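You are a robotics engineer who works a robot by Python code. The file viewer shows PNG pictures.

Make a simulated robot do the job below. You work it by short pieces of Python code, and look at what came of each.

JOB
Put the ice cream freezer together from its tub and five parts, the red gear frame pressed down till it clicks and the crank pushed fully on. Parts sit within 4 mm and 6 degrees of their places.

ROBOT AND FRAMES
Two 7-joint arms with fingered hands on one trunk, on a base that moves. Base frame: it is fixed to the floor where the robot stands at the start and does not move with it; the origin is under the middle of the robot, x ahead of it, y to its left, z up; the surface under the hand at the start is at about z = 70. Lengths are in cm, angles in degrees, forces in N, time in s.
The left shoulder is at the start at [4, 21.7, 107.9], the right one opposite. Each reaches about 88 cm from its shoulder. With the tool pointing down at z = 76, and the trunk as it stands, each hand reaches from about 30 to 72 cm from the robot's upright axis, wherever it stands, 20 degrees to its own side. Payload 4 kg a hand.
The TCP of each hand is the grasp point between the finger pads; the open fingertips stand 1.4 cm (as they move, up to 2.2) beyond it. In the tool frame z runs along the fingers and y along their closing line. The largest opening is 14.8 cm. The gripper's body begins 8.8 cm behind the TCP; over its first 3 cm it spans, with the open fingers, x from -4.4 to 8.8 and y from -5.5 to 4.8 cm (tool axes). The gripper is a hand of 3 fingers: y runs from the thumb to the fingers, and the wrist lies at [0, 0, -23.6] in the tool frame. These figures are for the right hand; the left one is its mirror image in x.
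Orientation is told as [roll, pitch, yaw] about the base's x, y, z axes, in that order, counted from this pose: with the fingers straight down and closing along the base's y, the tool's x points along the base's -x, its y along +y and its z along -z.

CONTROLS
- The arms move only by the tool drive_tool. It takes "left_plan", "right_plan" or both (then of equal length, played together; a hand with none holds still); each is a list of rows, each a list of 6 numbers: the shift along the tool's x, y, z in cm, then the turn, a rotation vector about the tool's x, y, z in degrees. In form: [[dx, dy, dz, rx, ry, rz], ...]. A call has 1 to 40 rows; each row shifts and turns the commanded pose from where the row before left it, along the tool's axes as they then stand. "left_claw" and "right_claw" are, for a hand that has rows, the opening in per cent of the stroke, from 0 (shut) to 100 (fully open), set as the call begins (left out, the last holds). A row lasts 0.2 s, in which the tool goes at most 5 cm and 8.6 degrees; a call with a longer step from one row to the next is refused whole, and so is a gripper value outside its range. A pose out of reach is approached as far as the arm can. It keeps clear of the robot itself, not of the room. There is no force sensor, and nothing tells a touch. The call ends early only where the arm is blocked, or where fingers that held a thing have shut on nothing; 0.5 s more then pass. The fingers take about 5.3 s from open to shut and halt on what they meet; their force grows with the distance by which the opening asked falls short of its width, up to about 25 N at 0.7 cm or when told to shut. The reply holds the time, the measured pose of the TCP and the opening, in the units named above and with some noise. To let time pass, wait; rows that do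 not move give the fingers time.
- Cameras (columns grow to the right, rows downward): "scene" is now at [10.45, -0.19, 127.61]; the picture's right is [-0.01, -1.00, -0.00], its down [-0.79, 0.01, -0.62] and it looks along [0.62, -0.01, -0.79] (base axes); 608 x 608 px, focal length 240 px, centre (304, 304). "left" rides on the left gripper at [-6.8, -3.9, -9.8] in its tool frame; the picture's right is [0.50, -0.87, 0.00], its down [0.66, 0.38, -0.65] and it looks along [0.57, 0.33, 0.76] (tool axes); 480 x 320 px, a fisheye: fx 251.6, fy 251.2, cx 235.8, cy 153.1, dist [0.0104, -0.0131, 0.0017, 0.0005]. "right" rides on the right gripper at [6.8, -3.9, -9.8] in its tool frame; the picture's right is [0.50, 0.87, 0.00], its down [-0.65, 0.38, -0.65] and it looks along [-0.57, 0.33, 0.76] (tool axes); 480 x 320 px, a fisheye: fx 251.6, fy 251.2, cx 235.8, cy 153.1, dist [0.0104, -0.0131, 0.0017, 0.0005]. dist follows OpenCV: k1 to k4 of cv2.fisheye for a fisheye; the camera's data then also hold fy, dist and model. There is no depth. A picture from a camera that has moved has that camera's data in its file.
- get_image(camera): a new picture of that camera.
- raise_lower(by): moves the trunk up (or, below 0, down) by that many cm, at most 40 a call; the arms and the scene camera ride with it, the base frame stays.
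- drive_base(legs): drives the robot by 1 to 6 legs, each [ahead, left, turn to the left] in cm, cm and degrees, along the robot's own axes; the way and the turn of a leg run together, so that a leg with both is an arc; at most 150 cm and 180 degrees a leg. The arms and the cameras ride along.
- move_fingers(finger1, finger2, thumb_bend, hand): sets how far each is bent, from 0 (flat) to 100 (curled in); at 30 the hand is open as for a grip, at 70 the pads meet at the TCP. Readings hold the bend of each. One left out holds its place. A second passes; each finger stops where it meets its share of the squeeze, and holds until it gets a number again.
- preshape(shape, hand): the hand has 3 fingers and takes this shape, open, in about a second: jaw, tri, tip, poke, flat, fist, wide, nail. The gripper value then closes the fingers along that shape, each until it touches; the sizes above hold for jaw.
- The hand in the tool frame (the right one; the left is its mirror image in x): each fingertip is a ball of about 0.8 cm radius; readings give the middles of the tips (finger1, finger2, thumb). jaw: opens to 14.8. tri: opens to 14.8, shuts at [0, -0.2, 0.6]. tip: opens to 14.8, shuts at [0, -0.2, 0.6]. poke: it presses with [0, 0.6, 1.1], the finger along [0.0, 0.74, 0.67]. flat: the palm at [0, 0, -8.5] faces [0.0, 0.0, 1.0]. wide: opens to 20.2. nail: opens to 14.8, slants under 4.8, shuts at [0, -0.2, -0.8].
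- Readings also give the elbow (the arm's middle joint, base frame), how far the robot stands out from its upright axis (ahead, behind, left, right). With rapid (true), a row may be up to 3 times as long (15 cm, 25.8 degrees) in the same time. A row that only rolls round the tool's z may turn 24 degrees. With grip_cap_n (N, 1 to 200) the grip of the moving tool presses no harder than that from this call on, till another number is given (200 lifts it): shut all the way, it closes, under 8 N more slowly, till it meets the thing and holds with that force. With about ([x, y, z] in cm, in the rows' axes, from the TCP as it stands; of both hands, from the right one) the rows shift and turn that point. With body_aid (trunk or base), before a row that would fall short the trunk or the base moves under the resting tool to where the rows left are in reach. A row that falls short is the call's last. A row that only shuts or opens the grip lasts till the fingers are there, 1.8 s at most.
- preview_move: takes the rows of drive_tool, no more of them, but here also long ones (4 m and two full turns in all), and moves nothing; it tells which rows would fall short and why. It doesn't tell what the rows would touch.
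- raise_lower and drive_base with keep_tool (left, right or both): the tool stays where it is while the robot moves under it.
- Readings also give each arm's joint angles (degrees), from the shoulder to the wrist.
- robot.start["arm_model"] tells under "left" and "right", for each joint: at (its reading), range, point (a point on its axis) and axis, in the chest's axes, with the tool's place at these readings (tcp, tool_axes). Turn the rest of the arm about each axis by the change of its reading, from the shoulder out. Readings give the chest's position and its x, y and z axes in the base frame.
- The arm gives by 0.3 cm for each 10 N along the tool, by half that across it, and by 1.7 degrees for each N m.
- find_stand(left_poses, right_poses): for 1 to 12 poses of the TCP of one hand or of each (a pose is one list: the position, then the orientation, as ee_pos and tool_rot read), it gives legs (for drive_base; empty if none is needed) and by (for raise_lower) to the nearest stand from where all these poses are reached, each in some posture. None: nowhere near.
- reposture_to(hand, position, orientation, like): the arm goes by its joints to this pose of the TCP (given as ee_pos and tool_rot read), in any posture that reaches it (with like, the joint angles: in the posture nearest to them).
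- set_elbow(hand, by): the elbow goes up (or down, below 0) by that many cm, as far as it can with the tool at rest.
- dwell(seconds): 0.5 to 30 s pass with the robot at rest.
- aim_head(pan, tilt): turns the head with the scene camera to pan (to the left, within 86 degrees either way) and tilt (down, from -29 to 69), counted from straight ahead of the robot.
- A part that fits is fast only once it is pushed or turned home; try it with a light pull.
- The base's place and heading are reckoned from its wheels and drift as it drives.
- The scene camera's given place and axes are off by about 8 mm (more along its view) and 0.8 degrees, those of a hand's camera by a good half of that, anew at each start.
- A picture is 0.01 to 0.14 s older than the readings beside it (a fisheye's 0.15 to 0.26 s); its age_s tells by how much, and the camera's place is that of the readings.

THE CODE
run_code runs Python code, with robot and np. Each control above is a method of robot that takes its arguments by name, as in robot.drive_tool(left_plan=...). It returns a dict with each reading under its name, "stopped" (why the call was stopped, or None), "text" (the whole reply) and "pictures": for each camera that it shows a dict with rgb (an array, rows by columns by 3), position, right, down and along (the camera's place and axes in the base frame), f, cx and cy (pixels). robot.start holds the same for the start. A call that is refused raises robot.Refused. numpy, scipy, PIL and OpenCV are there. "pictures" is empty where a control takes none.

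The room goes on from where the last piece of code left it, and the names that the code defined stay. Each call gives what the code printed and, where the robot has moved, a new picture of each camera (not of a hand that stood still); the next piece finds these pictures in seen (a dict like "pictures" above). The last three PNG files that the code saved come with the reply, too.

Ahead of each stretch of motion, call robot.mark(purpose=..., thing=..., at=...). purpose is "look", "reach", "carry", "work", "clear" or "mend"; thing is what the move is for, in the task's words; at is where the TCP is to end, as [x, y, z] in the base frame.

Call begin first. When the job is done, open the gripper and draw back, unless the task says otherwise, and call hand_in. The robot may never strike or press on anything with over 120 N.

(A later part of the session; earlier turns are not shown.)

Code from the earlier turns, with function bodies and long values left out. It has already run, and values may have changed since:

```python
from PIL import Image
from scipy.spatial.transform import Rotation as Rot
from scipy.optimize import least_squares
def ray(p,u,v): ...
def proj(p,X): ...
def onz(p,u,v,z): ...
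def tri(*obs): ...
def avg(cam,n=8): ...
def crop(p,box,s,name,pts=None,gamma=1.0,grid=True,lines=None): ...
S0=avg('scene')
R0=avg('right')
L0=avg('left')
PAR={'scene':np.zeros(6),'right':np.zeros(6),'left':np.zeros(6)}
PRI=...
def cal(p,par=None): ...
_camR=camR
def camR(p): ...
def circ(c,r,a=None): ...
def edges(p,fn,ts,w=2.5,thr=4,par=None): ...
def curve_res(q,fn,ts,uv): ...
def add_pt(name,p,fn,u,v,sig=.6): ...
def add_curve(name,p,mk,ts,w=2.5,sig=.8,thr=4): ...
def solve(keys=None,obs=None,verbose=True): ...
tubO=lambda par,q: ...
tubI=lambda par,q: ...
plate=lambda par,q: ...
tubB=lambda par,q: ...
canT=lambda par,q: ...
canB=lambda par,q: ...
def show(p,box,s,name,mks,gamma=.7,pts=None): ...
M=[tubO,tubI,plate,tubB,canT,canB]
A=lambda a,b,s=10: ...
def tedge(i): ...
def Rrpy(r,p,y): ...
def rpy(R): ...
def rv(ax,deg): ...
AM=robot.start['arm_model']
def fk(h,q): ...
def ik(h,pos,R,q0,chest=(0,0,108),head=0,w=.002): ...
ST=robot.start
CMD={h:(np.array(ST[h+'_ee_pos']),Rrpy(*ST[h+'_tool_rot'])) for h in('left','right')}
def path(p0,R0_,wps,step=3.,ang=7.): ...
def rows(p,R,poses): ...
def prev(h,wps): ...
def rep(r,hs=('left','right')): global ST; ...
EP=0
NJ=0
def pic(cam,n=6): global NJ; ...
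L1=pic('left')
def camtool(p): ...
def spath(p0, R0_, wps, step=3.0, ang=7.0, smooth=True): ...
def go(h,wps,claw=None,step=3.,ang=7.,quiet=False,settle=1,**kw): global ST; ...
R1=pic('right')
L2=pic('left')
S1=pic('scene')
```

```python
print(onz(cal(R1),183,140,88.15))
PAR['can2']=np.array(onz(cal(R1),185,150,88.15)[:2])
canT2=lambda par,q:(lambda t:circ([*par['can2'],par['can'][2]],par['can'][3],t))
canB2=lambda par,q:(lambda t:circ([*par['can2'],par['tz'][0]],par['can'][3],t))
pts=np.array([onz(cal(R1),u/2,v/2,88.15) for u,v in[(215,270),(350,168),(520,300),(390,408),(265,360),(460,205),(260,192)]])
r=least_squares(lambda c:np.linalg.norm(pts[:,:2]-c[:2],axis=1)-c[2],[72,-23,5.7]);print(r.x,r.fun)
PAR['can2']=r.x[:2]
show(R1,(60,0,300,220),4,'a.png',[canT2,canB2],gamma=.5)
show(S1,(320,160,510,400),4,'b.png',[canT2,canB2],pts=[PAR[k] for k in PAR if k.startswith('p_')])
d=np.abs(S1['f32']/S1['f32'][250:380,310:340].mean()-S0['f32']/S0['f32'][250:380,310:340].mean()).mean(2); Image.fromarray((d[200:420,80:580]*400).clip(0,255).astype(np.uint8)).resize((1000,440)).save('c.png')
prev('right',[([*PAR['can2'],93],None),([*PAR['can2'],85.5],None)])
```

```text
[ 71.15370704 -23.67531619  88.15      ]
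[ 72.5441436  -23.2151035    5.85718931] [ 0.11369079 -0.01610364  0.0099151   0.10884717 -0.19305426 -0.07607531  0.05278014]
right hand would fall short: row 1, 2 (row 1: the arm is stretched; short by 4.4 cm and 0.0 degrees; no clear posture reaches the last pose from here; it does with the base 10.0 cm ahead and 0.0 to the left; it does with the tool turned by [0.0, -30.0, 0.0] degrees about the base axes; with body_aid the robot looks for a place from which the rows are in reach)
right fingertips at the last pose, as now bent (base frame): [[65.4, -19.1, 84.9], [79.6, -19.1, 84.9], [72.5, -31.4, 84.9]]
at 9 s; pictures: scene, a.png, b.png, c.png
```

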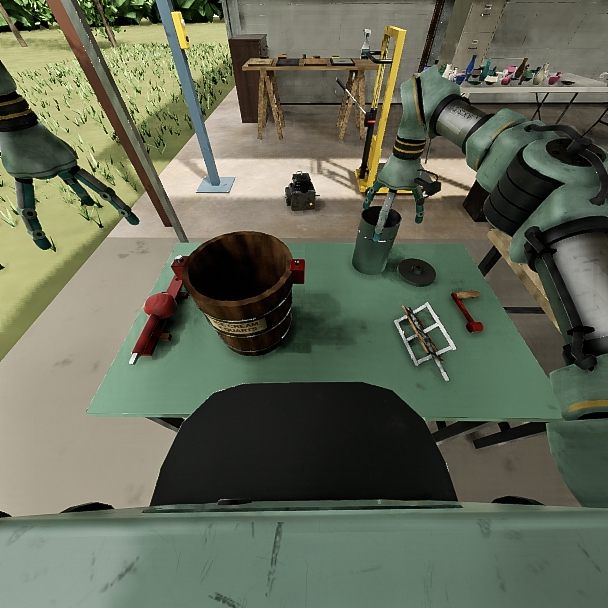

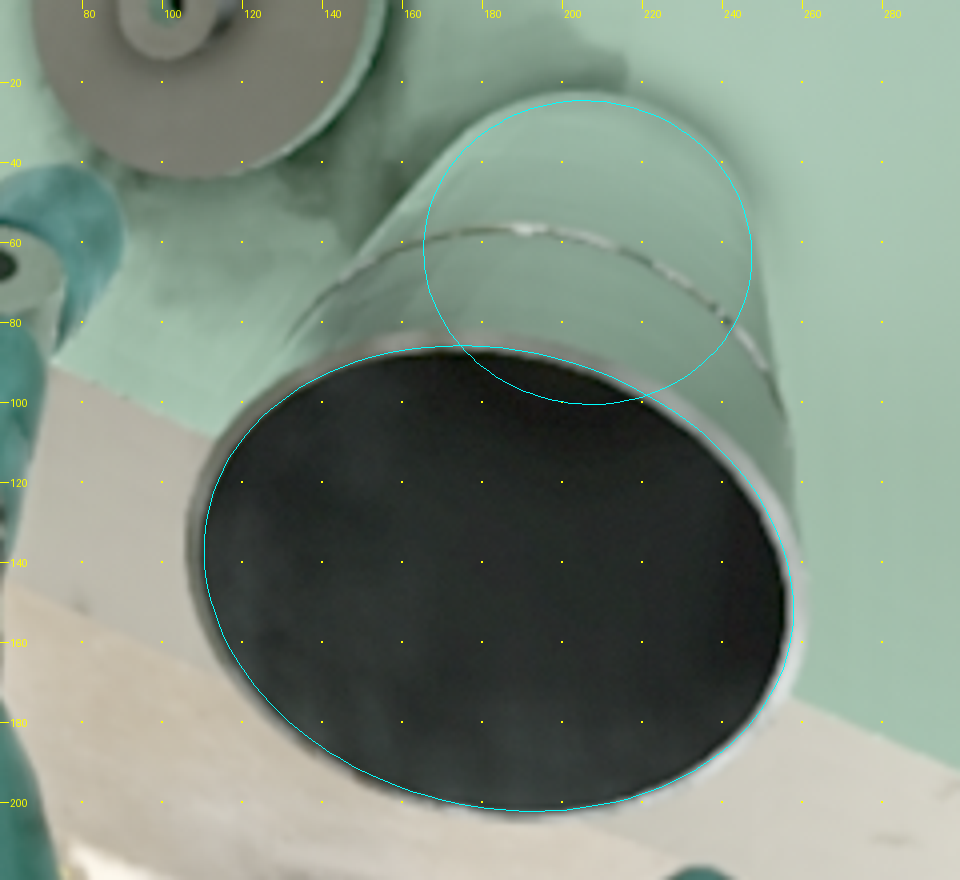

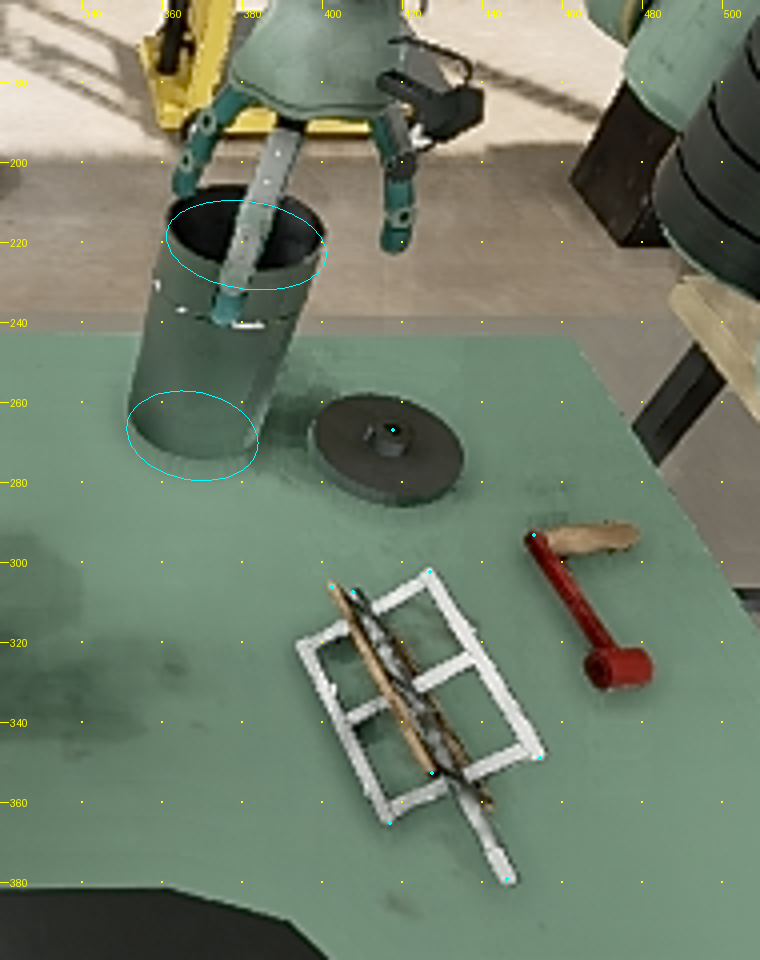

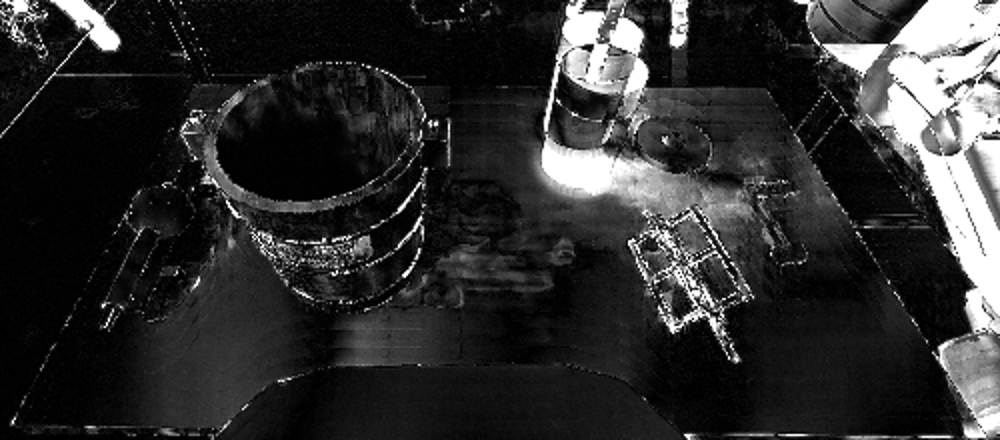

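```python
r=robot.dwell(seconds=1.0); rep(r)
R1=pic('right'); L2=pic('left'); S1=pic('scene')
show(R1,(60,0,300,260),4,'a.png',[canT2,canB2],gamma=.5)
show(S1,(320,160,510,300),5,'b.png',[canT2,canB2],pts=[PAR[k] for k in PAR if k.startswith('p_')])
```

```text
t 9.8 stopped None chest [0.17, 0.01, 108.06] base [-0.06, -0.12, -0.2]
left [52.76, 40.82, 102.25] [-0.1, -0.2, 119.9] cmd [ 53.   40.6 102. ] [  0.   0. 120.] w 14.77 q [120.6, 50.9, -108.7, 74.7, -117.4, 125.0, 8.3] elbow [26.26, 48.31, 120.12] tips [[-7.08, 4.09, 0.62], [7.09, 4.2, 0.59], [0.04, -8.13, 0.59]] bend [30.0, 30.0, 30.0]
right [66.32, -22.11, 92.94] [0.0, 0.1, -0.1] cmd [ 66.3 -22.2  93. ] [0. 0. 0.] w 14.79 q [99.1, 17.0, -94.2, 38.3, -123.2, 118.0, 71.5] elbow [39.49, -29.44, 113.32] tips [[7.06, 4.08, 0.59], [-7.11, 4.07, 0.6], [0.04, -8.26, 0.69]] bend [30.0, 30.0, 30.0]
at 10 s; pictures: scene, a.png, b.png
```

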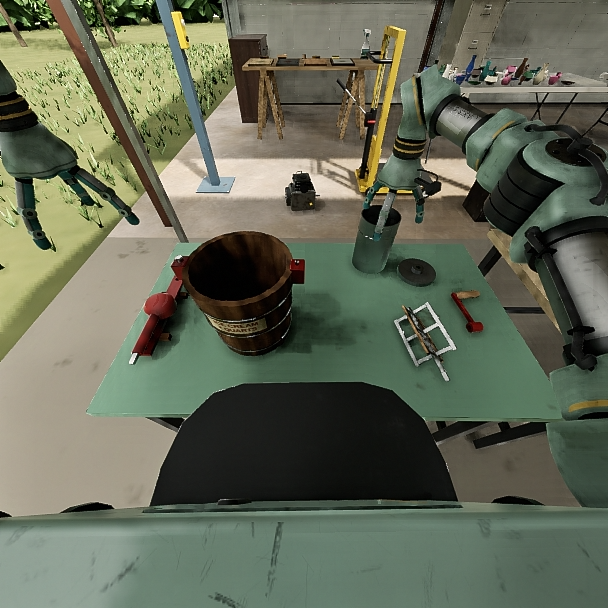

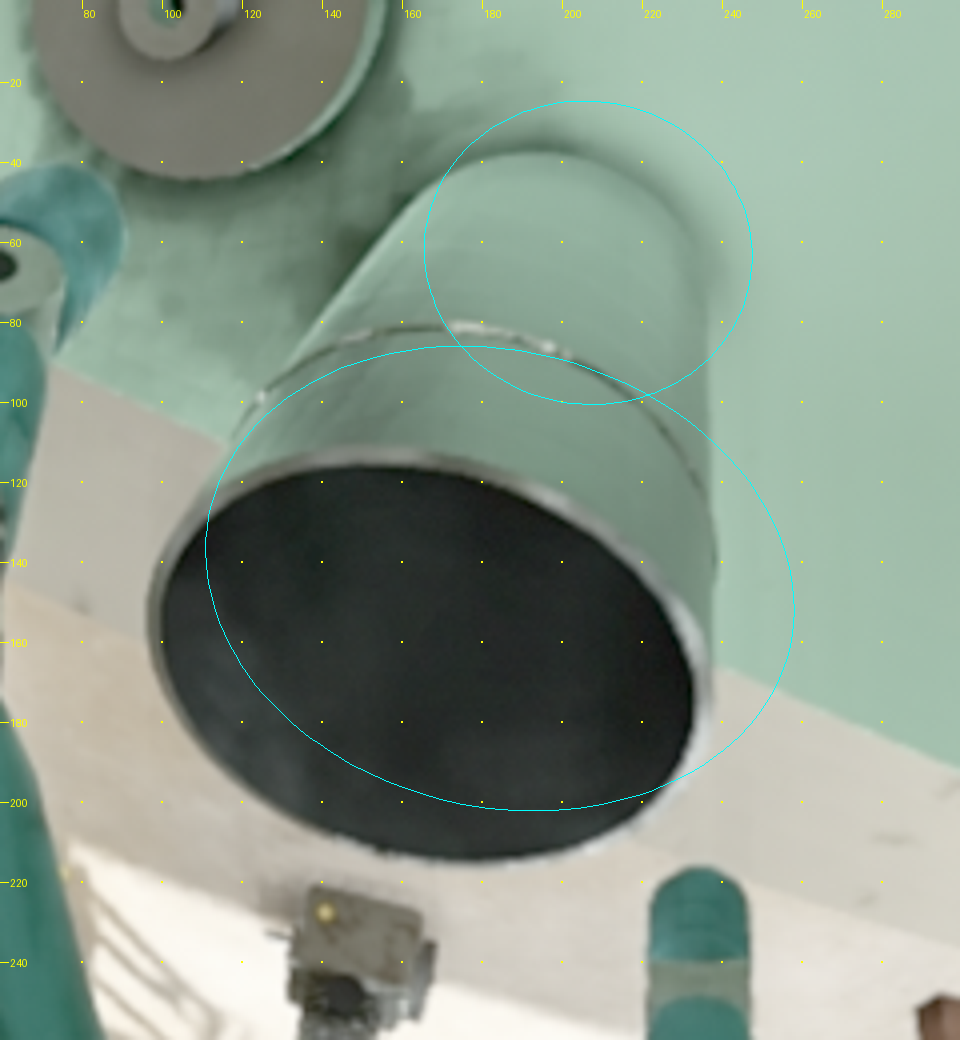

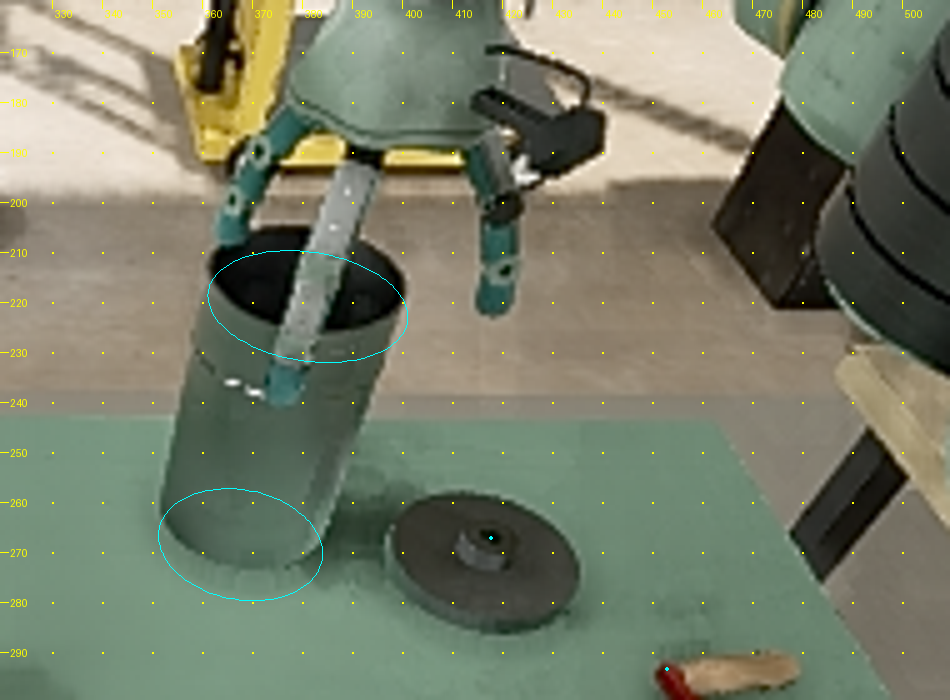

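```python
def jit(p,sp=.12,sr=.12):
    global NJ
    if 'jit' not in p:
        NJ+=1; k='j_%d'%NJ; p['jit']=k; PAR[k]=np.zeros(6); PRI[k]=(np.zeros(6),np.array([sp]*3+[sr]*3))
for p in (R0,L0,R1,L2): jit(p)
for p in (S0,S1): jit(p,.06,.06)
pts=np.array([onz(cal(R1),u/4+60,v/4,88.15) for u,v in[(148,610),(380,448),(712,680),(480,865),(230,780),(600,520),(220,490)]])
r=least_squares(lambda c:np.linalg.norm(pts[:,:2]-c[:2],axis=1)-c[2],[72,-23,5.7]);print(r.x)
PAR['can2']=r.x[:2]; PAR['canO']=np.array([5.9]); PAR['can'][3]=5.6
canB=lambda par,q:(lambda t:circ([*par['can'][:2],par['tz'][0]],par['canO'][0],t))
canB2=lambda par,q:(lambda t:circ([*par['can2'],par['tz'][0]],par['canO'][0],t))
canO2=lambda par,q:(lambda t:circ([*par['can2'],par['can'][2]],par['canO'][0],t))
PAR['lid']=np.array([70.1,-39.3,70.6,6.0])
lidT=lambda par,q:(lambda t:circ(par['lid'][:3],par['lid'][3],t))
M=[tubO,tubI,plate,tubB,canT2,canB2,canO2,lidT]
for it,w in enumerate((3,1.5)):
    add_curve('canT_S1',S1,canT2,np.r_[A(-110,-40,15),A(60,120,15)],w);add_curve('canT_R1',R1,canT2,A(0,345,15),w)
    add_curve('canB_S1',S1,canB2,A(90,200,15),w);add_curve('canB_R1',R1,canB2,A(120,220,15),w)
    add_curve('canB_S',S0,canB,A(90,200,15),w);add_curve('canB_R',R0,canB,A(120,220,15),w)
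    add_curve('tf_R1',R1,tedge(1),np.r_[A(-14,16,4),A(-40,-37,3)],w+1)
    add_curve('tubB_R1',R1,tubB,A(260,330),w)
    add_curve('tubO_L2',L2,tubO,np.r_[A(170,240),A(-30,0)],w+1);add_curve('tubB_L2',L2,tubB,A(30,140),w+1)
    add_curve('tn_L2',L2,tedge(0),np.r_[A(38,46,4),A(-10,10,4)],w+1);add_curve('tf_L2',L2,tedge(1),np.r_[A(-34,10,5),A(36,46,4)],w+1)
    add_pt('holefarL2',L2,lambda par:par['p_holefar'],315,33.7)
    solve(verbose=it==1)
show(R1,(40,0,280,230),4,'a.png',M,gamma=.5)
ol=[(150,505),(160,468),(184,420),(213,393),(245,383),(362,381.5),(392,390),(423,418),(447,467),(456,499)]
Ls=[np.array([onz(cal(S0),u,v,z) for u,v in ol]) for z in(97,100,103)]
print(Ls[1].round(1))
crop(cal(L0),(260,100,480,320),4,'b.png',gamma=.5,lines=Ls)
show(L2,(0,0,480,320),2,'c.png',M,pts=np.concatenate(Ls))
```

```text
[ 75.29648272 -23.71714184   6.0111796 ]
scene [-0.01 -0.39 -0.22  0.13 -0.09  0.16] +- [0.2  0.21 0.26 0.12 0.15 0.16]
right [ 0.   -0.06  0.71  0.1   0.14  0.02] +- [0.2  0.2  0.24 0.14 0.18 0.15]
left [ 0.02 -0.05 -0.59 -0.2  -0.01  0.22] +- [0.14 0.18 0.22 0.13 0.15 0.16]
tub [49.17 13.46 93.47 11.52 10.18] +- [0.11 0.11 0.24 0.06 0.05]
can [ 66.36 -22.16  88.28   5.65] +- [0.21 0.2  0.25 0.04]
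plate [72.05  4.49] +- [0.37 0.05]
tz [69.79] +- [0.29]
tubb [9.77] +- [0.08]
table [ 24.55  86.66  50.51 -59.75  -1.52] +- [0.16 0.25 0.28 0.4  0.18]
can2 [ 75.34 -23.72] +- [0.22 0.22]
canO [5.98] +- [0.1]
lid [ 1151319.29 -1663242.16  9490089.27  1886475.65] +- [0. 0. 0. 0.]
{'pinRscene': 0.83, 'pinRright': 0.88, 'tabFLscene': 1.07, 'holefarscene': 0.68, 'dashWscene': 0.66}
[[ 10.   13.7 100. ]
 [ 12.8  13.8 100. ]
 [ 17.   12.8 100. ]
 [ 19.9  10.3 100. ]
 [ 21.    6.7 100. ]
 [ 20.9  -7.1 100. ]
 [ 19.9 -10.4 100. ]
 [ 16.8 -13.  100. ]
 [ 12.4 -13.9 100. ]
 [ 10.  -13.8 100. ]]
at 10 s; pictures: a.png, b.png, c.png
```

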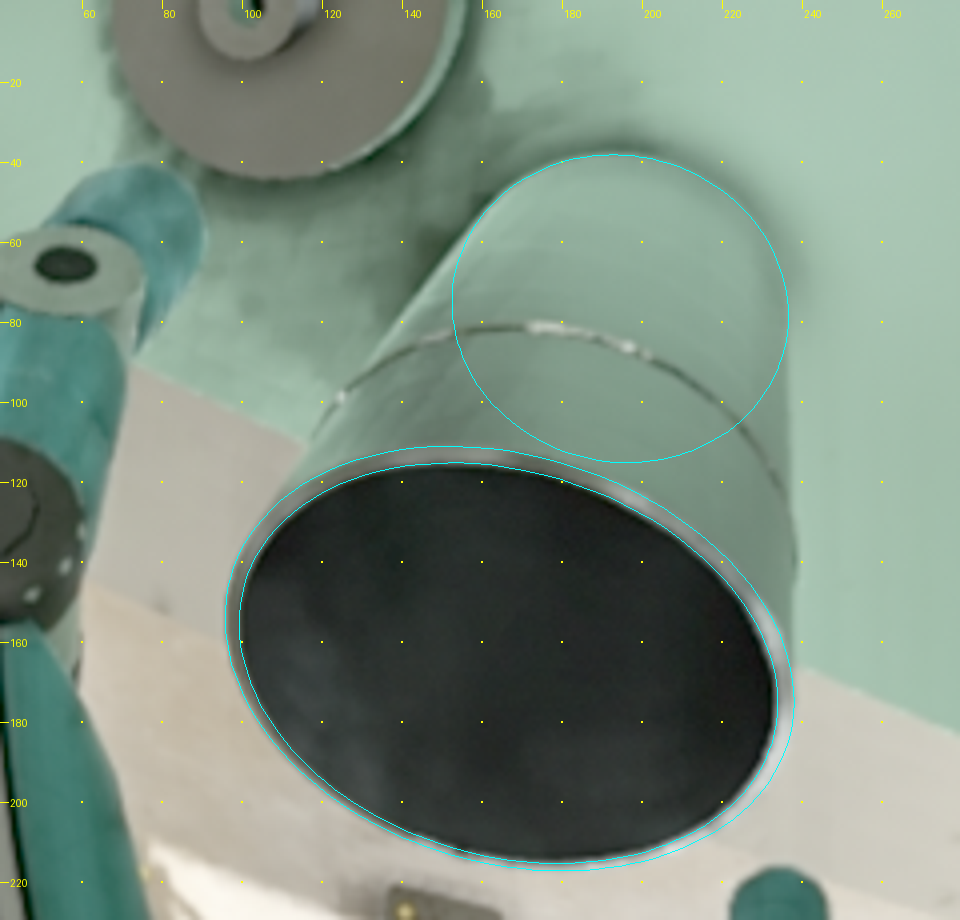

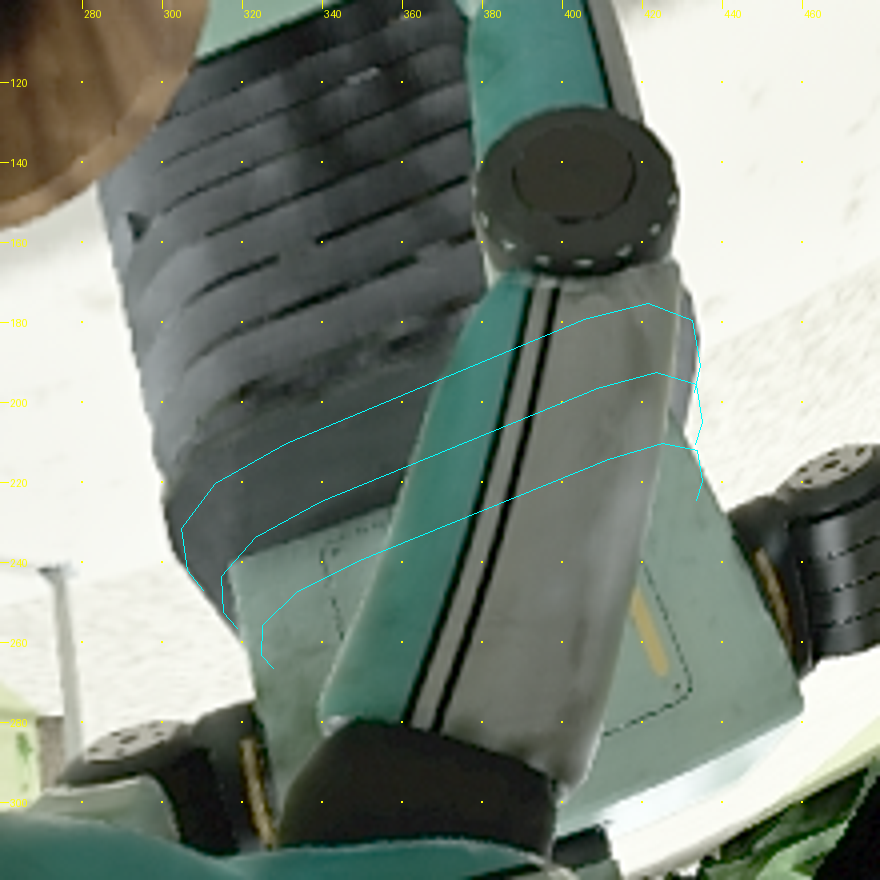

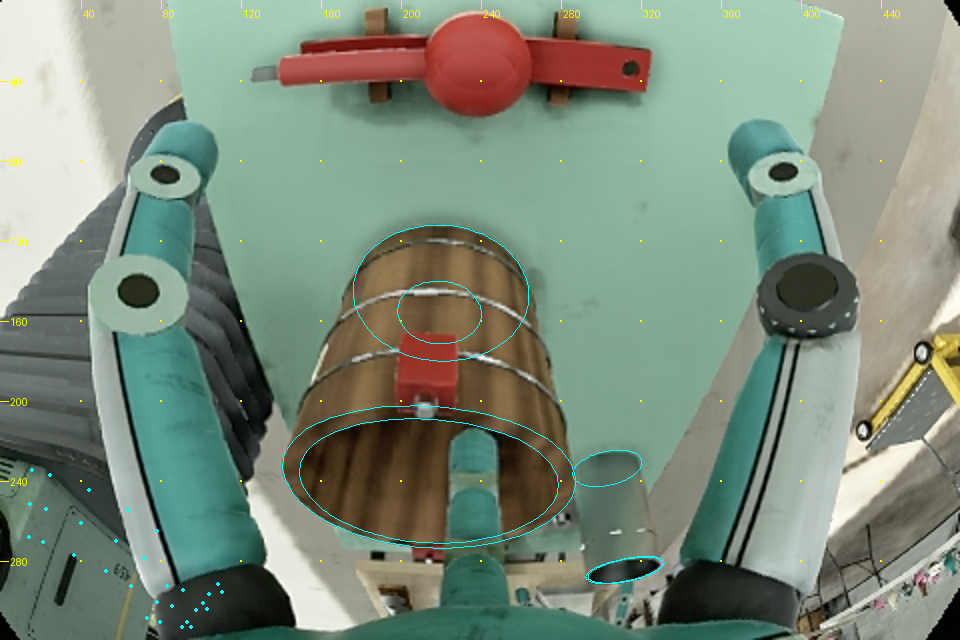

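```python
PAR['lid']=np.array([70.1,-39.3,70.9,6.0]); PRI['lid']=(PAR['lid'].copy(),np.array([2,2,2,2.]))
def iks(h,pos,R,chest,head,n=12,seed=0):
    rs=np.random.RandomState(seed); rg=np.array(AM[h]['range']); out=[]
    for i in range(n):
        q,e,el=ik(h,pos,R,rs.uniform(rg[:,0],rg[:,1]),chest,head,w=.0005)
        if e<.1: out.append((q,el))
    return out
def iktrack(h,q,poses,chest,head,every=4):
    for i,(p,R) in enumerate(poses):
        q,e,el=ik(h,p,R,q,chest,head)
        if i%every==0 or i==len(poses)-1 or e>.1: print(i,p.round(1),q.round(),round(e,2),el.round())
    return q
ch=np.array([-2.7,-1,108]); q=np.array(ST['right_joint angles'])
q=iktrack('right',q,path(*CMD['right'],[([75.3,-23.7,92],None),([75.3,-23.7,85.5],None),([68,-18,100],None),([58,-4,112.5],None),([49,13.5,112.5],None),([49,13.5,88],None),([49,13.5,100],None)],5),ch,40)
for yaw in(0,90,180,-90):
  for tilt in(50,):
    R=rv([0,0,1],7.3)@rv([0,1,0],-tilt)@Rrpy(0,0,yaw); print('yaw',yaw,R[:,2].round(2))
    iktrack('right',q,path(np.array([49,13.5,100.]),Rrpy(0,0,0),[([36,-28,92],R),([32.5,-32.8,73.7],R)],5,12),ch,40,every=5)
```

```text
0 [ 70.8 -23.   92.5] [ 107.   75.  -97.   64. -133.  124.   76.] 0.0 [ 45. -34. 111.]
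4 [ 73.5 -22.3  89.1] [  99.   70.  -94.   55. -129.  117.   75.] 0.0 [ 47. -31. 110.]
8 [ 66.  -15.2 102.5] [ 125.   69. -106.   75. -137.  141.   81.] 0.0 [ 46. -32. 116.]
12 [ 58.   -4.  112.5] [ 134.   55. -106.   80. -132.  152.   93.] 0.0 [ 45. -26. 124.]
16 [ 49.   13.5 112.5] [ 119.   35.  -85.   81. -131.  151.  119.] 0.0 [ 47. -11. 124.]
20 [49.  13.5 92.9] [  89.   42.  -73.  101. -137.  135.  140.] 0.0 [ 51. -13. 109.]
24 [ 49.   13.5 100. ] [ 100.   40.  -76.   96. -134.  141.  134.] 0.0 [ 50. -13. 114.]
yaw 0 [ 0.76  0.1  -0.64]
0 [47.6  8.9 99.1] [  99.   47.  -74.  111. -136.  141.  140.] 0.0 [ 50. -17. 113.]
3 [43.2 -4.9 96.4] [ 107.   67.  -80.  142. -136.  137.  148.] 2.59 [ 47. -30. 113.]
4 [41.8 -9.6 95.6] [ 128.   76. -101.  142. -131.  129.  143.] 6.74 [ 44. -36. 115.]
5 [ 40.3 -14.2  94.7] [ 145.   91. -112.  142. -137.  137.  122.] 10.26 [ 39. -42. 109.]
6 [ 38.9 -18.8  93.8] [ 134.  114.  -88.  142. -143.  143.   92.] 12.39 [ 30. -47. 100.]
7 [ 37.4 -23.4  92.9] [ 123.  143.  -76.  142. -124.  113.   77.] 12.1 [ 12. -49.  94.]
8 [ 36. -28.  92.] [ 148.  145.  -66.  142. -157.  162.   33.] 10.17 [ 17. -43.  84.]
9 [ 35.1 -29.2  87.4] [ 148.  145.  -71.  142. -162.  162.   33.] 11.74 [ 17. -43.  85.]
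10 [ 34.2 -30.4  82.8] [ 145.  145.  -78.  142. -162.  157.   39.] 14.29 [ 16. -44.  85.]
11 [ 33.4 -31.6  78.3] [  77.  145. -125.  142. -162.   28.  143.] 9.67 [  7. -51. 113.]
12 [ 32.5 -32.8  73.7] [  81.  145. -132.  136. -162.   23.  140.] 10.12 [  7. -51. 110.]
yaw 90 [ 0.76  0.1  -0.64]
0 [47.6  8.9 99.1] [ 102.   45.  -78.  109. -136.  144.  128.] 0.0 [ 50. -16. 114.]
3 [43.2 -4.9 96.4] [ 114.   59.  -92.  142. -139.  145.  112.] 1.32 [ 48. -25. 116.]
4 [41.8 -9.6 95.6] [ 131.   63. -112.  142. -132.  133.  104.] 6.09 [ 46. -29. 120.]
5 [ 40.3 -14.2  94.7] [ 158.   71. -139.  142. -129.  124.   86.] 10.6 [ 41. -36. 120.]
6 [ 38.9 -18.8  93.8] [ 141.  102. -100.  142. -161.  160.   20.] 13.81 [ 35. -45. 104.]
7 [ 37.4 -23.4  92.9] [ 132.  140.  -76.  142. -136.  129.  -10.] 13.4 [ 15. -48.  91.]
8 [ 36. -28.  92.] [ 148.  145.  -66.  142. -157.  162.  -57.] 10.18 [ 17. -43.  84.]
9 [ 35.1 -29.2  87.4] [ 148.  145.  -71.  142. -162.  162.  -57.] 11.74 [ 17. -43.  85.]
10 [ 34.2 -30.4  82.8] [ 145.  145.  -78.  142. -162.  157.  -51.] 14.29 [ 16. -44.  85.]
11 [ 33.4 -31.6  78.3] [  77.  145. -125.  142. -162.   28.   53.] 9.67 [  7. -51. 113.]
12 [ 32.5 -32.8  73.7] [  81.  145. -132.  136. -162.   23.   50.] 10.12 [  7. -51. 110.]
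yaw 180 [ 0.76  0.1  -0.64]
0 [48.1 10.7 99.5] [  94.   46.  -67.  106. -136.  141.  148.] 0.0 [ 51. -16. 111.]
4 [44.7 -0.3 97.3] [  49.   58.   -6.  136. -159.  162.  170.] 1.7 [ 47. -28.  97.]
5 [43.8 -3.1 96.8] [  31.   57.   16.  140. -161.  162.  170.] 3.98 [ 44. -31.  93.]
6 [42.9 -5.9 96.3] [  16.   55.   35.  142. -161.  162.  170.] 5.84 [ 40. -34.  90.]
7 [42.1 -8.6 95.7] [   5.   51.   51.  142. -161.  162.  170.] 7.58 [ 36. -36.  87.]
8 [ 41.2 -11.4  95.2] [  -4.   46.   66.  142. -161.  162.  170.] 9.02 [ 32. -37.  84.]
9 [ 40.3 -14.2  94.7] [ -10.   40.   78.  142. -161.  162.  170.] 10.1 [ 28. -37.  82.]
10 [ 39.5 -16.9  94.1] [ -14.   33.   89.  142. -160.  162.  170.] 10.82 [ 23. -37.  80.]
11 [ 38.6 -19.7  93.6] [ -15.   26.   99.  142. -161.  162.  170.] 11.25 [ 19. -35.  78.]
12 [ 37.7 -22.5  93.1] [ -15.   20.  108.  142. -162.  162.  170.] 11.47 [ 16. -33.  76.]
13 [ 36.9 -25.2  92.5] [ -15.   14.  116.  142. -162.  162.  170.] 11.64 [ 14. -30.  75.]
14 [ 36. -28.  92.] [ -13.    9.  125.  142. -162.  162.  170.] 11.94 [ 12. -27.  74.]
15 [ 35.1 -29.2  87.4] [ -14.    5.  126.  142. -162.  162.  170.] 9.06 [ 10. -26.  73.]
16 [ 34.2 -30.4  82.8] [ -10.   -2.  123.  142. -162.  152.  170.] 6.41 [  9. -21.  72.]
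17 [ 33.4 -31.6  78.3] [  -8.   -8.  121.  142. -162.  143.  170.] 3.54 [  7. -17.  72.]
18 [ 32.5 -32.8  73.7] [  -6.  -14.  119.  141. -162.  134.  170.] 1.0 [  6. -14.  72.]
yaw -90 [ 0.76  0.1  -0.64]
0 [47.6  8.9 99.1] [  95.   49.  -68.  112. -137.  141.  149.] 0.0 [ 50. -18. 111.]
3 [43.2 -4.9 96.4] [  70.   70.  -34.  142. -146.  149.  170.] 3.14 [ 47. -32. 105.]
4 [41.8 -9.6 95.6] [  42.   78.   -3.  142. -142.  145.  170.] 6.86 [ 43. -38. 104.]
5 [ 40.3 -14.2  94.7] [  -3.   71.   53.  142. -157.  162.  148.] 9.69 [ 38. -41.  98.]
6 [ 38.9 -18.8  93.8] [ -26.   56.   87.  142. -157.  162.  135.] 11.17 [ 29. -44.  92.]
7 [ 37.4 -23.4  92.9] [ -38.   36.  105.  142. -138.  139.  139.] 11.02 [ 16. -45.  87.]
8 [ 36. -28.  92.] [ -48.   17.  109.  142. -121.  110.  145.] 9.56 [  3. -42.  86.]
9 [ 35.1 -29.2  87.4] [ -51.    2.   96.  142. -118.   89.  141.] 8.17 [ -5. -37.  85.]
10 [ 34.2 -30.4  82.8] [ -53.   -7.   85.  142. -121.   75.  138.] 6.0 [ -9. -33.  86.]
11 [ 33.4 -31.6  78.3] [ -53.  -12.   76.  142. -127.   68.  138.] 3.28 [-11. -30.  86.]
12 [ 32.5 -32.8  73.7] [ -51.  -17.   72.  142. -134.   66.  137.] 0.18 [-12. -27.  85.]
at 10 s; pictures: none, as the robot has not moved
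```

```python
robot.mark(purpose='reach',thing='can',at=[75.3,-23.7,85.5])
r=robot.drive_base(legs=[[-3,-1,40]],keep_tool='right'); rep(r)
r=robot.aim_head(pan=-42,tilt=48); rep(r)
CMD['left']=(np.array(r['left_ee_pos']),Rrpy(*r['left_tool_rot']))
EP=1
R2=pic('right'); S2=pic('scene')
show(R2,(0,0,480,320),2,'a.png',M,gamma=.5)
show(S2,(80,180,580,460),2,'b.png',M,pts=[PAR[k] for k in PAR if k.startswith('p_')])
```

```text
t 16.4 stopped None chest [-2.14, -1.87, 108.06] base [-2.16, -2.1, 42.1]
left [9.59, 63.49, 102.16] [-0.2, -0.3, 162.1] cmd [ 53.   40.6 102. ] [  0.   0. 120.] w 14.77 q [120.5, 50.8, -108.7, 74.5, -117.3, 125.0, 8.3] elbow [-15.27, 51.4, 119.86] tips [[-7.08, 4.09, 0.62], [7.09, 4.2, 0.59], [0.04, -8.13, 0.59]] bend [30.0, 30.0, 30.0]
right [67.07, -19.81, 92.9] [0.1, -0.1, 2.3] cmd [ 66.3 -22.2  93. ] [0. 0. 0.] w 14.79 q [109.3, 81.1, -96.9, 82.5, -134.4, 128.0, 85.4] elbow [44.88, -36.18, 110.49] tips [[7.06, 4.08, 0.59], [-7.11, 4.07, 0.6], [0.04, -8.26, 0.69]] bend [30.0, 30.0, 30.0]
t 17.9 stopped None chest [-2.13, -1.86, 108.06] base [-2.16, -2.1, 42.1]
left [9.61, 63.49, 102.16] [-0.2, -0.3, 162.0] cmd [ 53.   40.6 102. ] [  0.   0. 120.] w 14.77 q [120.5, 50.8, -108.7, 74.5, -117.3, 125.0, 8.3] elbow [-15.27, 51.4, 119.86] tips [[-7.08, 4.09, 0.62], [7.09, 4.2, 0.59], [0.04, -8.13, 0.59]] bend [30.0, 30.0, 30.0]
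right [67.09, -19.81, 92.89] [0.1, -0.1, 2.3] cmd [ 66.3 -22.2  93. ] [0. 0. 0.] w 14.79 q [109.3, 81.1, -96.9, 82.5, -134.3, 128.0, 85.4] elbow [44.88, -36.18, 110.49] tips [[7.06, 4.08, 0.59], [-7.11, 4.07, 0.6], [0.04, -8.26, 0.69]] bend [30.0, 30.0, 30.0]
at 18 s; pictures: scene, right, left, a.png, b.png
```

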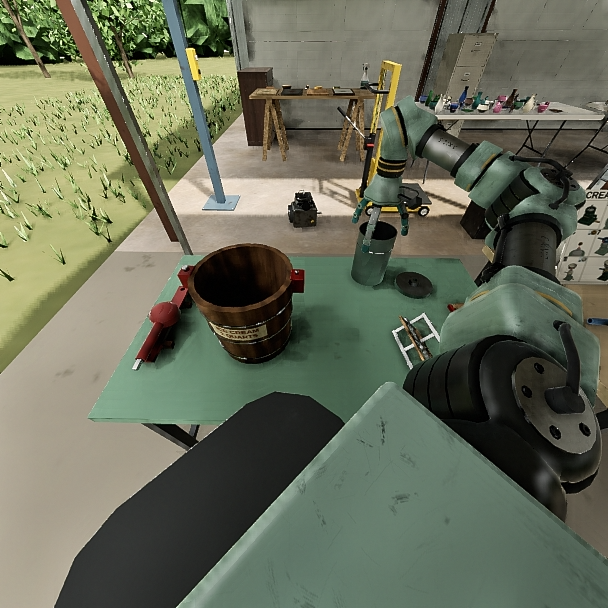

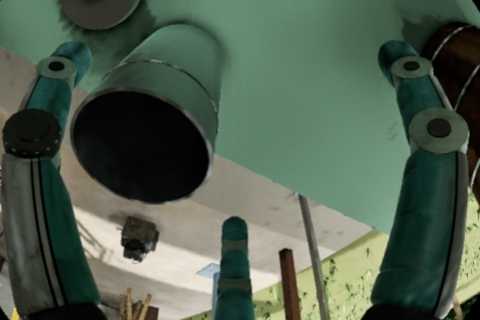

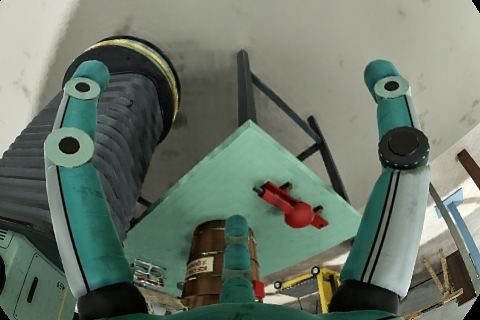

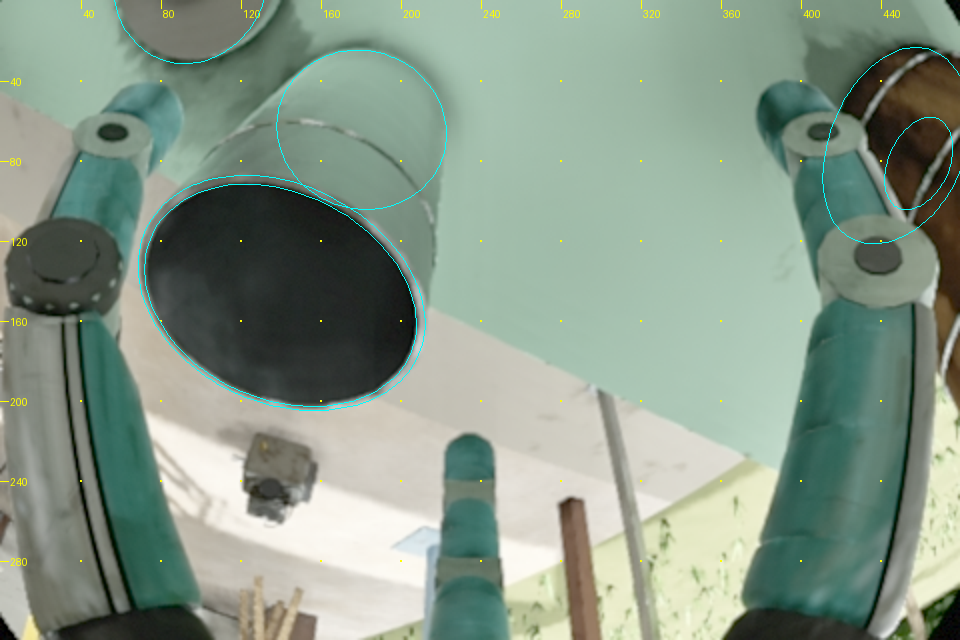

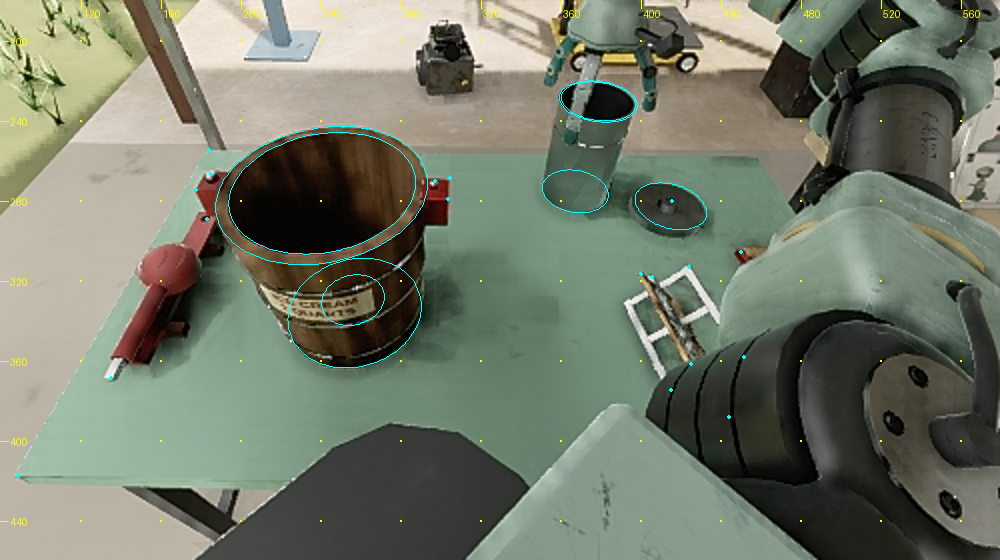

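```python
PAR['ep1']=np.zeros(3); PRI['ep1']=(np.zeros(3),np.array([.5,.5,1.]))
for k in PRI:
    if k.startswith('j_'): PRI[k]=(np.zeros(6),np.array([.05]*6))
def jit(p,sp=.05,sr=.05):
    global NJ
    if 'jit' not in p:
        NJ+=1; k='j_%d'%NJ; p['jit']=k; PAR[k]=np.zeros(6); PRI[k]=(np.zeros(6),np.array([sp]*3+[sr]*3))
jit(R2);jit(S2)
for it,w in enumerate((2.5,1.5)):
    add_curve('canT_R2',R2,canT2,A(0,345,15),w);add_curve('canB_R2',R2,canB2,A(120,220,15),w);add_curve('tf_R2',R2,tedge(1),np.r_[A(-14,16,4)],w+1);add_curve('tubB_R2',R2,tubB,A(260,330),w)
    add_curve('tubO_S2',S2,tubO,np.r_[A(-70,70)],w); add_curve('tubI_S2',S2,tubI,A(70,240),w); add_curve('tubB_S2',S2,tubB,A(150,240),w)
    add_curve('canT_S2',S2,canT2,np.r_[A(-130,-40,15),A(60,100,15)],w);add_curve('canB_S2',S2,canB2,A(90,200,15),w)
    add_curve('tn_S2',S2,tedge(0),A(24,46,4),w+1);add_curve('tf_S2',S2,tedge(1),np.r_[A(-56,-40,4),A(-18,0,5)],w+1);add_curve('tl_S2',S2,tedge(2),A(28,84,7),w+1)
    solve(verbose=it==1)
def W2O(p):
    e=PAR.get('ep%d'%EP,np.zeros(3)); return rv([0,0,1],e[2]).T@(np.array(p,float)-[e[0],e[1],0])
def O2W(p):
    e=PAR.get('ep%d'%EP,np.zeros(3)); return rv([0,0,1],e[2])@np.array(p,float)+[e[0],e[1],0]
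def wtool(p):
    t,R=camtool(p); e=PAR.get('ep%d'%p['ep'],np.zeros(3)); Re=rv([0,0,1],e[2]); return Re@t+[e[0],e[1],0],Re@R
def sync(p):   # CMD is kept in my own (start-registered) frame
    CMD[p['cam']]=wtool(p); print('sync',CMD[p['cam']][0].round(2),rpy(CMD[p['cam']][1]).round(2))
def mark(purpose,thing,at): robot.mark(purpose=purpose,thing=thing,at=[round(float(x),1) for x in W2O(at)])
sync(R2)
c=PAR['can2']
prev('right',[([*c,91.5],Rrpy(0,0,0)),([*c,85.5],None),([68,-18,100],None),([58,-4,113],None),([49,13.5,113],None),([49,13.5,88],None)])
mark('reach','can',[*c,85.8])
go('right',[([*c,91.3],Rrpy(0,0,0))])
R3=pic('right'); show(R3,(0,0,480,320),2,'a.png',M,gamma=.5); print(wtool(R3)[0],rpy(wtool(R3)[1]))
```

```text
scene [ 0.   -0.47 -0.18  0.09 -0.11  0.17] +- [0.18 0.19 0.23 0.1  0.13 0.13]
right [0.01 0.03 0.81 0.13 0.18 0.07] +- [0.17 0.18 0.21 0.1  0.14 0.13]
left [ 0.02 -0.07 -0.6  -0.21 -0.02  0.23] +- [0.11 0.16 0.2  0.11 0.13 0.13]
tub [49.22 13.49 93.47 11.5  10.17] +- [0.07 0.07 0.23 0.05 0.04]
can [ 66.41 -22.11  88.26   5.64] +- [0.18 0.16 0.24 0.04]
plate [72.05  4.49] +- [0.34 0.04]
tz [69.83] +- [0.25]
tubb [9.78] +- [0.07]
table [ 24.63  86.63  50.52 -59.63  -1.53] +- [0.11 0.17 0.2  0.32 0.16]
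can2 [ 75.4  -23.64] +- [0.17 0.16]
canO [5.99] +- [0.09]
lid [ 70.1 -39.3  70.9   6. ] +- [2. 2. 2. 2.]
ep1 [ 0.07  0.01 -0.06] +- [0.07 0.14 0.11]
{'pinRscene': 0.76, 'pinRright': 0.79, 'lugRfarright': 0.61, 'tabFLscene': 1.09, 'holefarscene': 0.67, 'dashWscene': 0.63, 'tn_S2': 0.73}
sync [ 67.19 -19.89  92.81] [-0.05 -0.17  2.23]
every row is in reach
right fingertips at the last pose, as now bent (base frame): [[41.7, 17.8, 87.6], [55.9, 17.8, 87.6], [48.8, 5.5, 87.6]]
t 20.3 stopped None chest [-2.11, -1.86, 108.06] base [-2.16, -2.1, 42.1]
right [75.16, -23.48, 91.43] [0.2, -0.1, 0.2] cmd [ 75.4  -23.64  91.3 ] [0. 0. 0.] w 14.79 q [104.5, 71.1, -97.5, 50.4, -131.4, 120.5, 69.6] elbow [48.09, -30.6, 111.51] tips [[7.06, 4.08, 0.59], [-7.11, 4.07, 0.6], [0.04, -8.26, 0.69]] bend [30.0, 30.0, 30.0]
[ 75.34421253 -23.50051668  91.31873541] [ 0.29038992 -0.07444375  0.12496517]
at 20 s; pictures: scene, right, a.png
```

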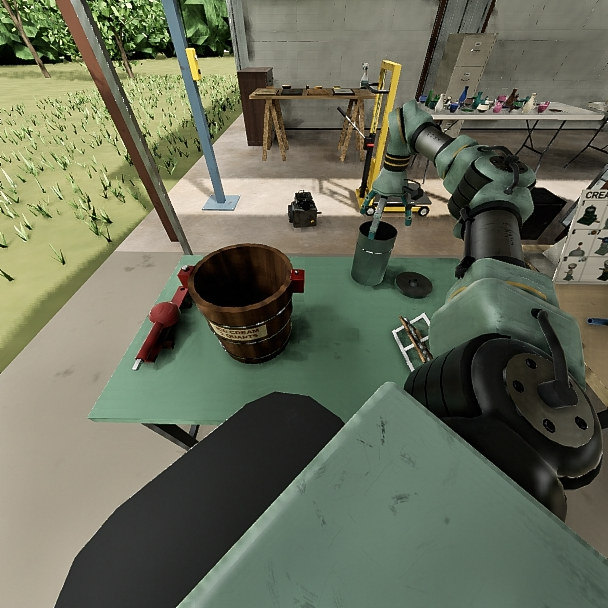

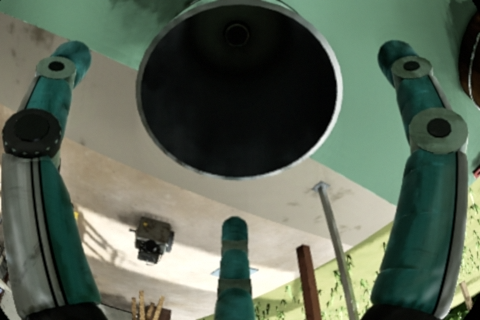

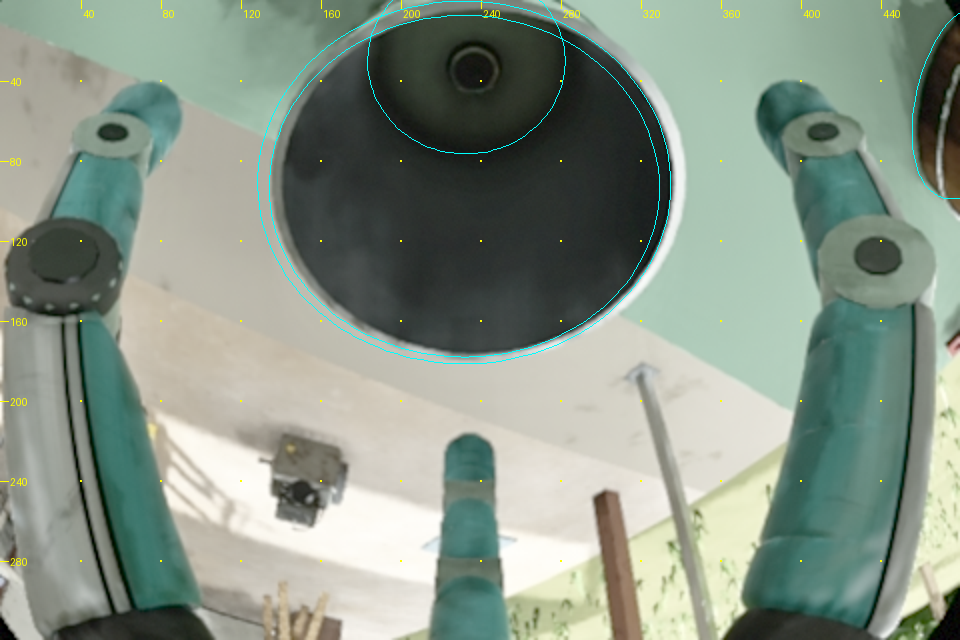

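```python
r=robot.dwell(seconds=.5); rep(r,('right',))
R3=pic('right',12); show(R3,(110,0,360,200),4,'a.png',M,gamma=.4); print(wtool(R3)[0],rpy(wtool(R3)[1]))
def fkw(h,st=None):
    st=st or ST; p,R,_=fk(h,st[h+'_joint angles']); Rc=np.array(st['chest axes']).T; return (Rc@p+st['chest position']).round(2),rpy(Rc@R).round(2)
for p in (R1,R2,R3,L2): print(fkw(p['cam'],p['st']),camtool(p)[0].round(2),rpy(camtool(p)[1]).round(2),p['st'][p['cam']+'_ee_pos'])
```

```text
t 20.8 stopped None chest [-2.11, -1.86, 108.06] base [-2.16, -2.1, 42.1]
right [75.15, -23.47, 91.44] [0.2, -0.1, 0.2] cmd [ 75.4  -23.64  91.3 ] [0. 0. 0.] w 14.79 q [104.5, 71.1, -97.5, 50.5, -131.4, 120.6, 69.6] elbow [48.09, -30.6, 111.51] tips [[7.06, 4.08, 0.59], [-7.11, 4.07, 0.6], [0.04, -8.26, 0.69]] bend [30.0, 30.0, 30.0]
[ 75.33446647 -23.49736423  91.33018732] [ 0.31524918 -0.07223472  0.11569423]
(array([ 66.14, -22.17,  93.06]), array([-0.08, -0.03,  0.04])) [ 66.58 -22.14  92.95] [ 0.09  0.08 -0.05] [66.32, -22.11, 92.94]
(array([ 66.91, -19.83,  93.01]), array([ 0.2 , -0.17,  2.26])) [ 67.14 -19.83  92.81] [-0.05 -0.17  2.29] [67.09, -19.81, 92.89]
(array([ 75.05, -23.59,  91.47]), array([ 0.28, -0.15,  0.25])) [ 75.29 -23.42  91.33] [ 0.32 -0.07  0.18] [75.15, -23.47, 91.44]
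(array([ 52.45,  40.79, 102.21]), array([ -0.16,  -0.17, 120.03])) [ 52.77  40.93 102.05] [ -0.15  -0.25 120.07] [52.76, 40.82, 102.25]
at 21 s; pictures: scene, a.png
```

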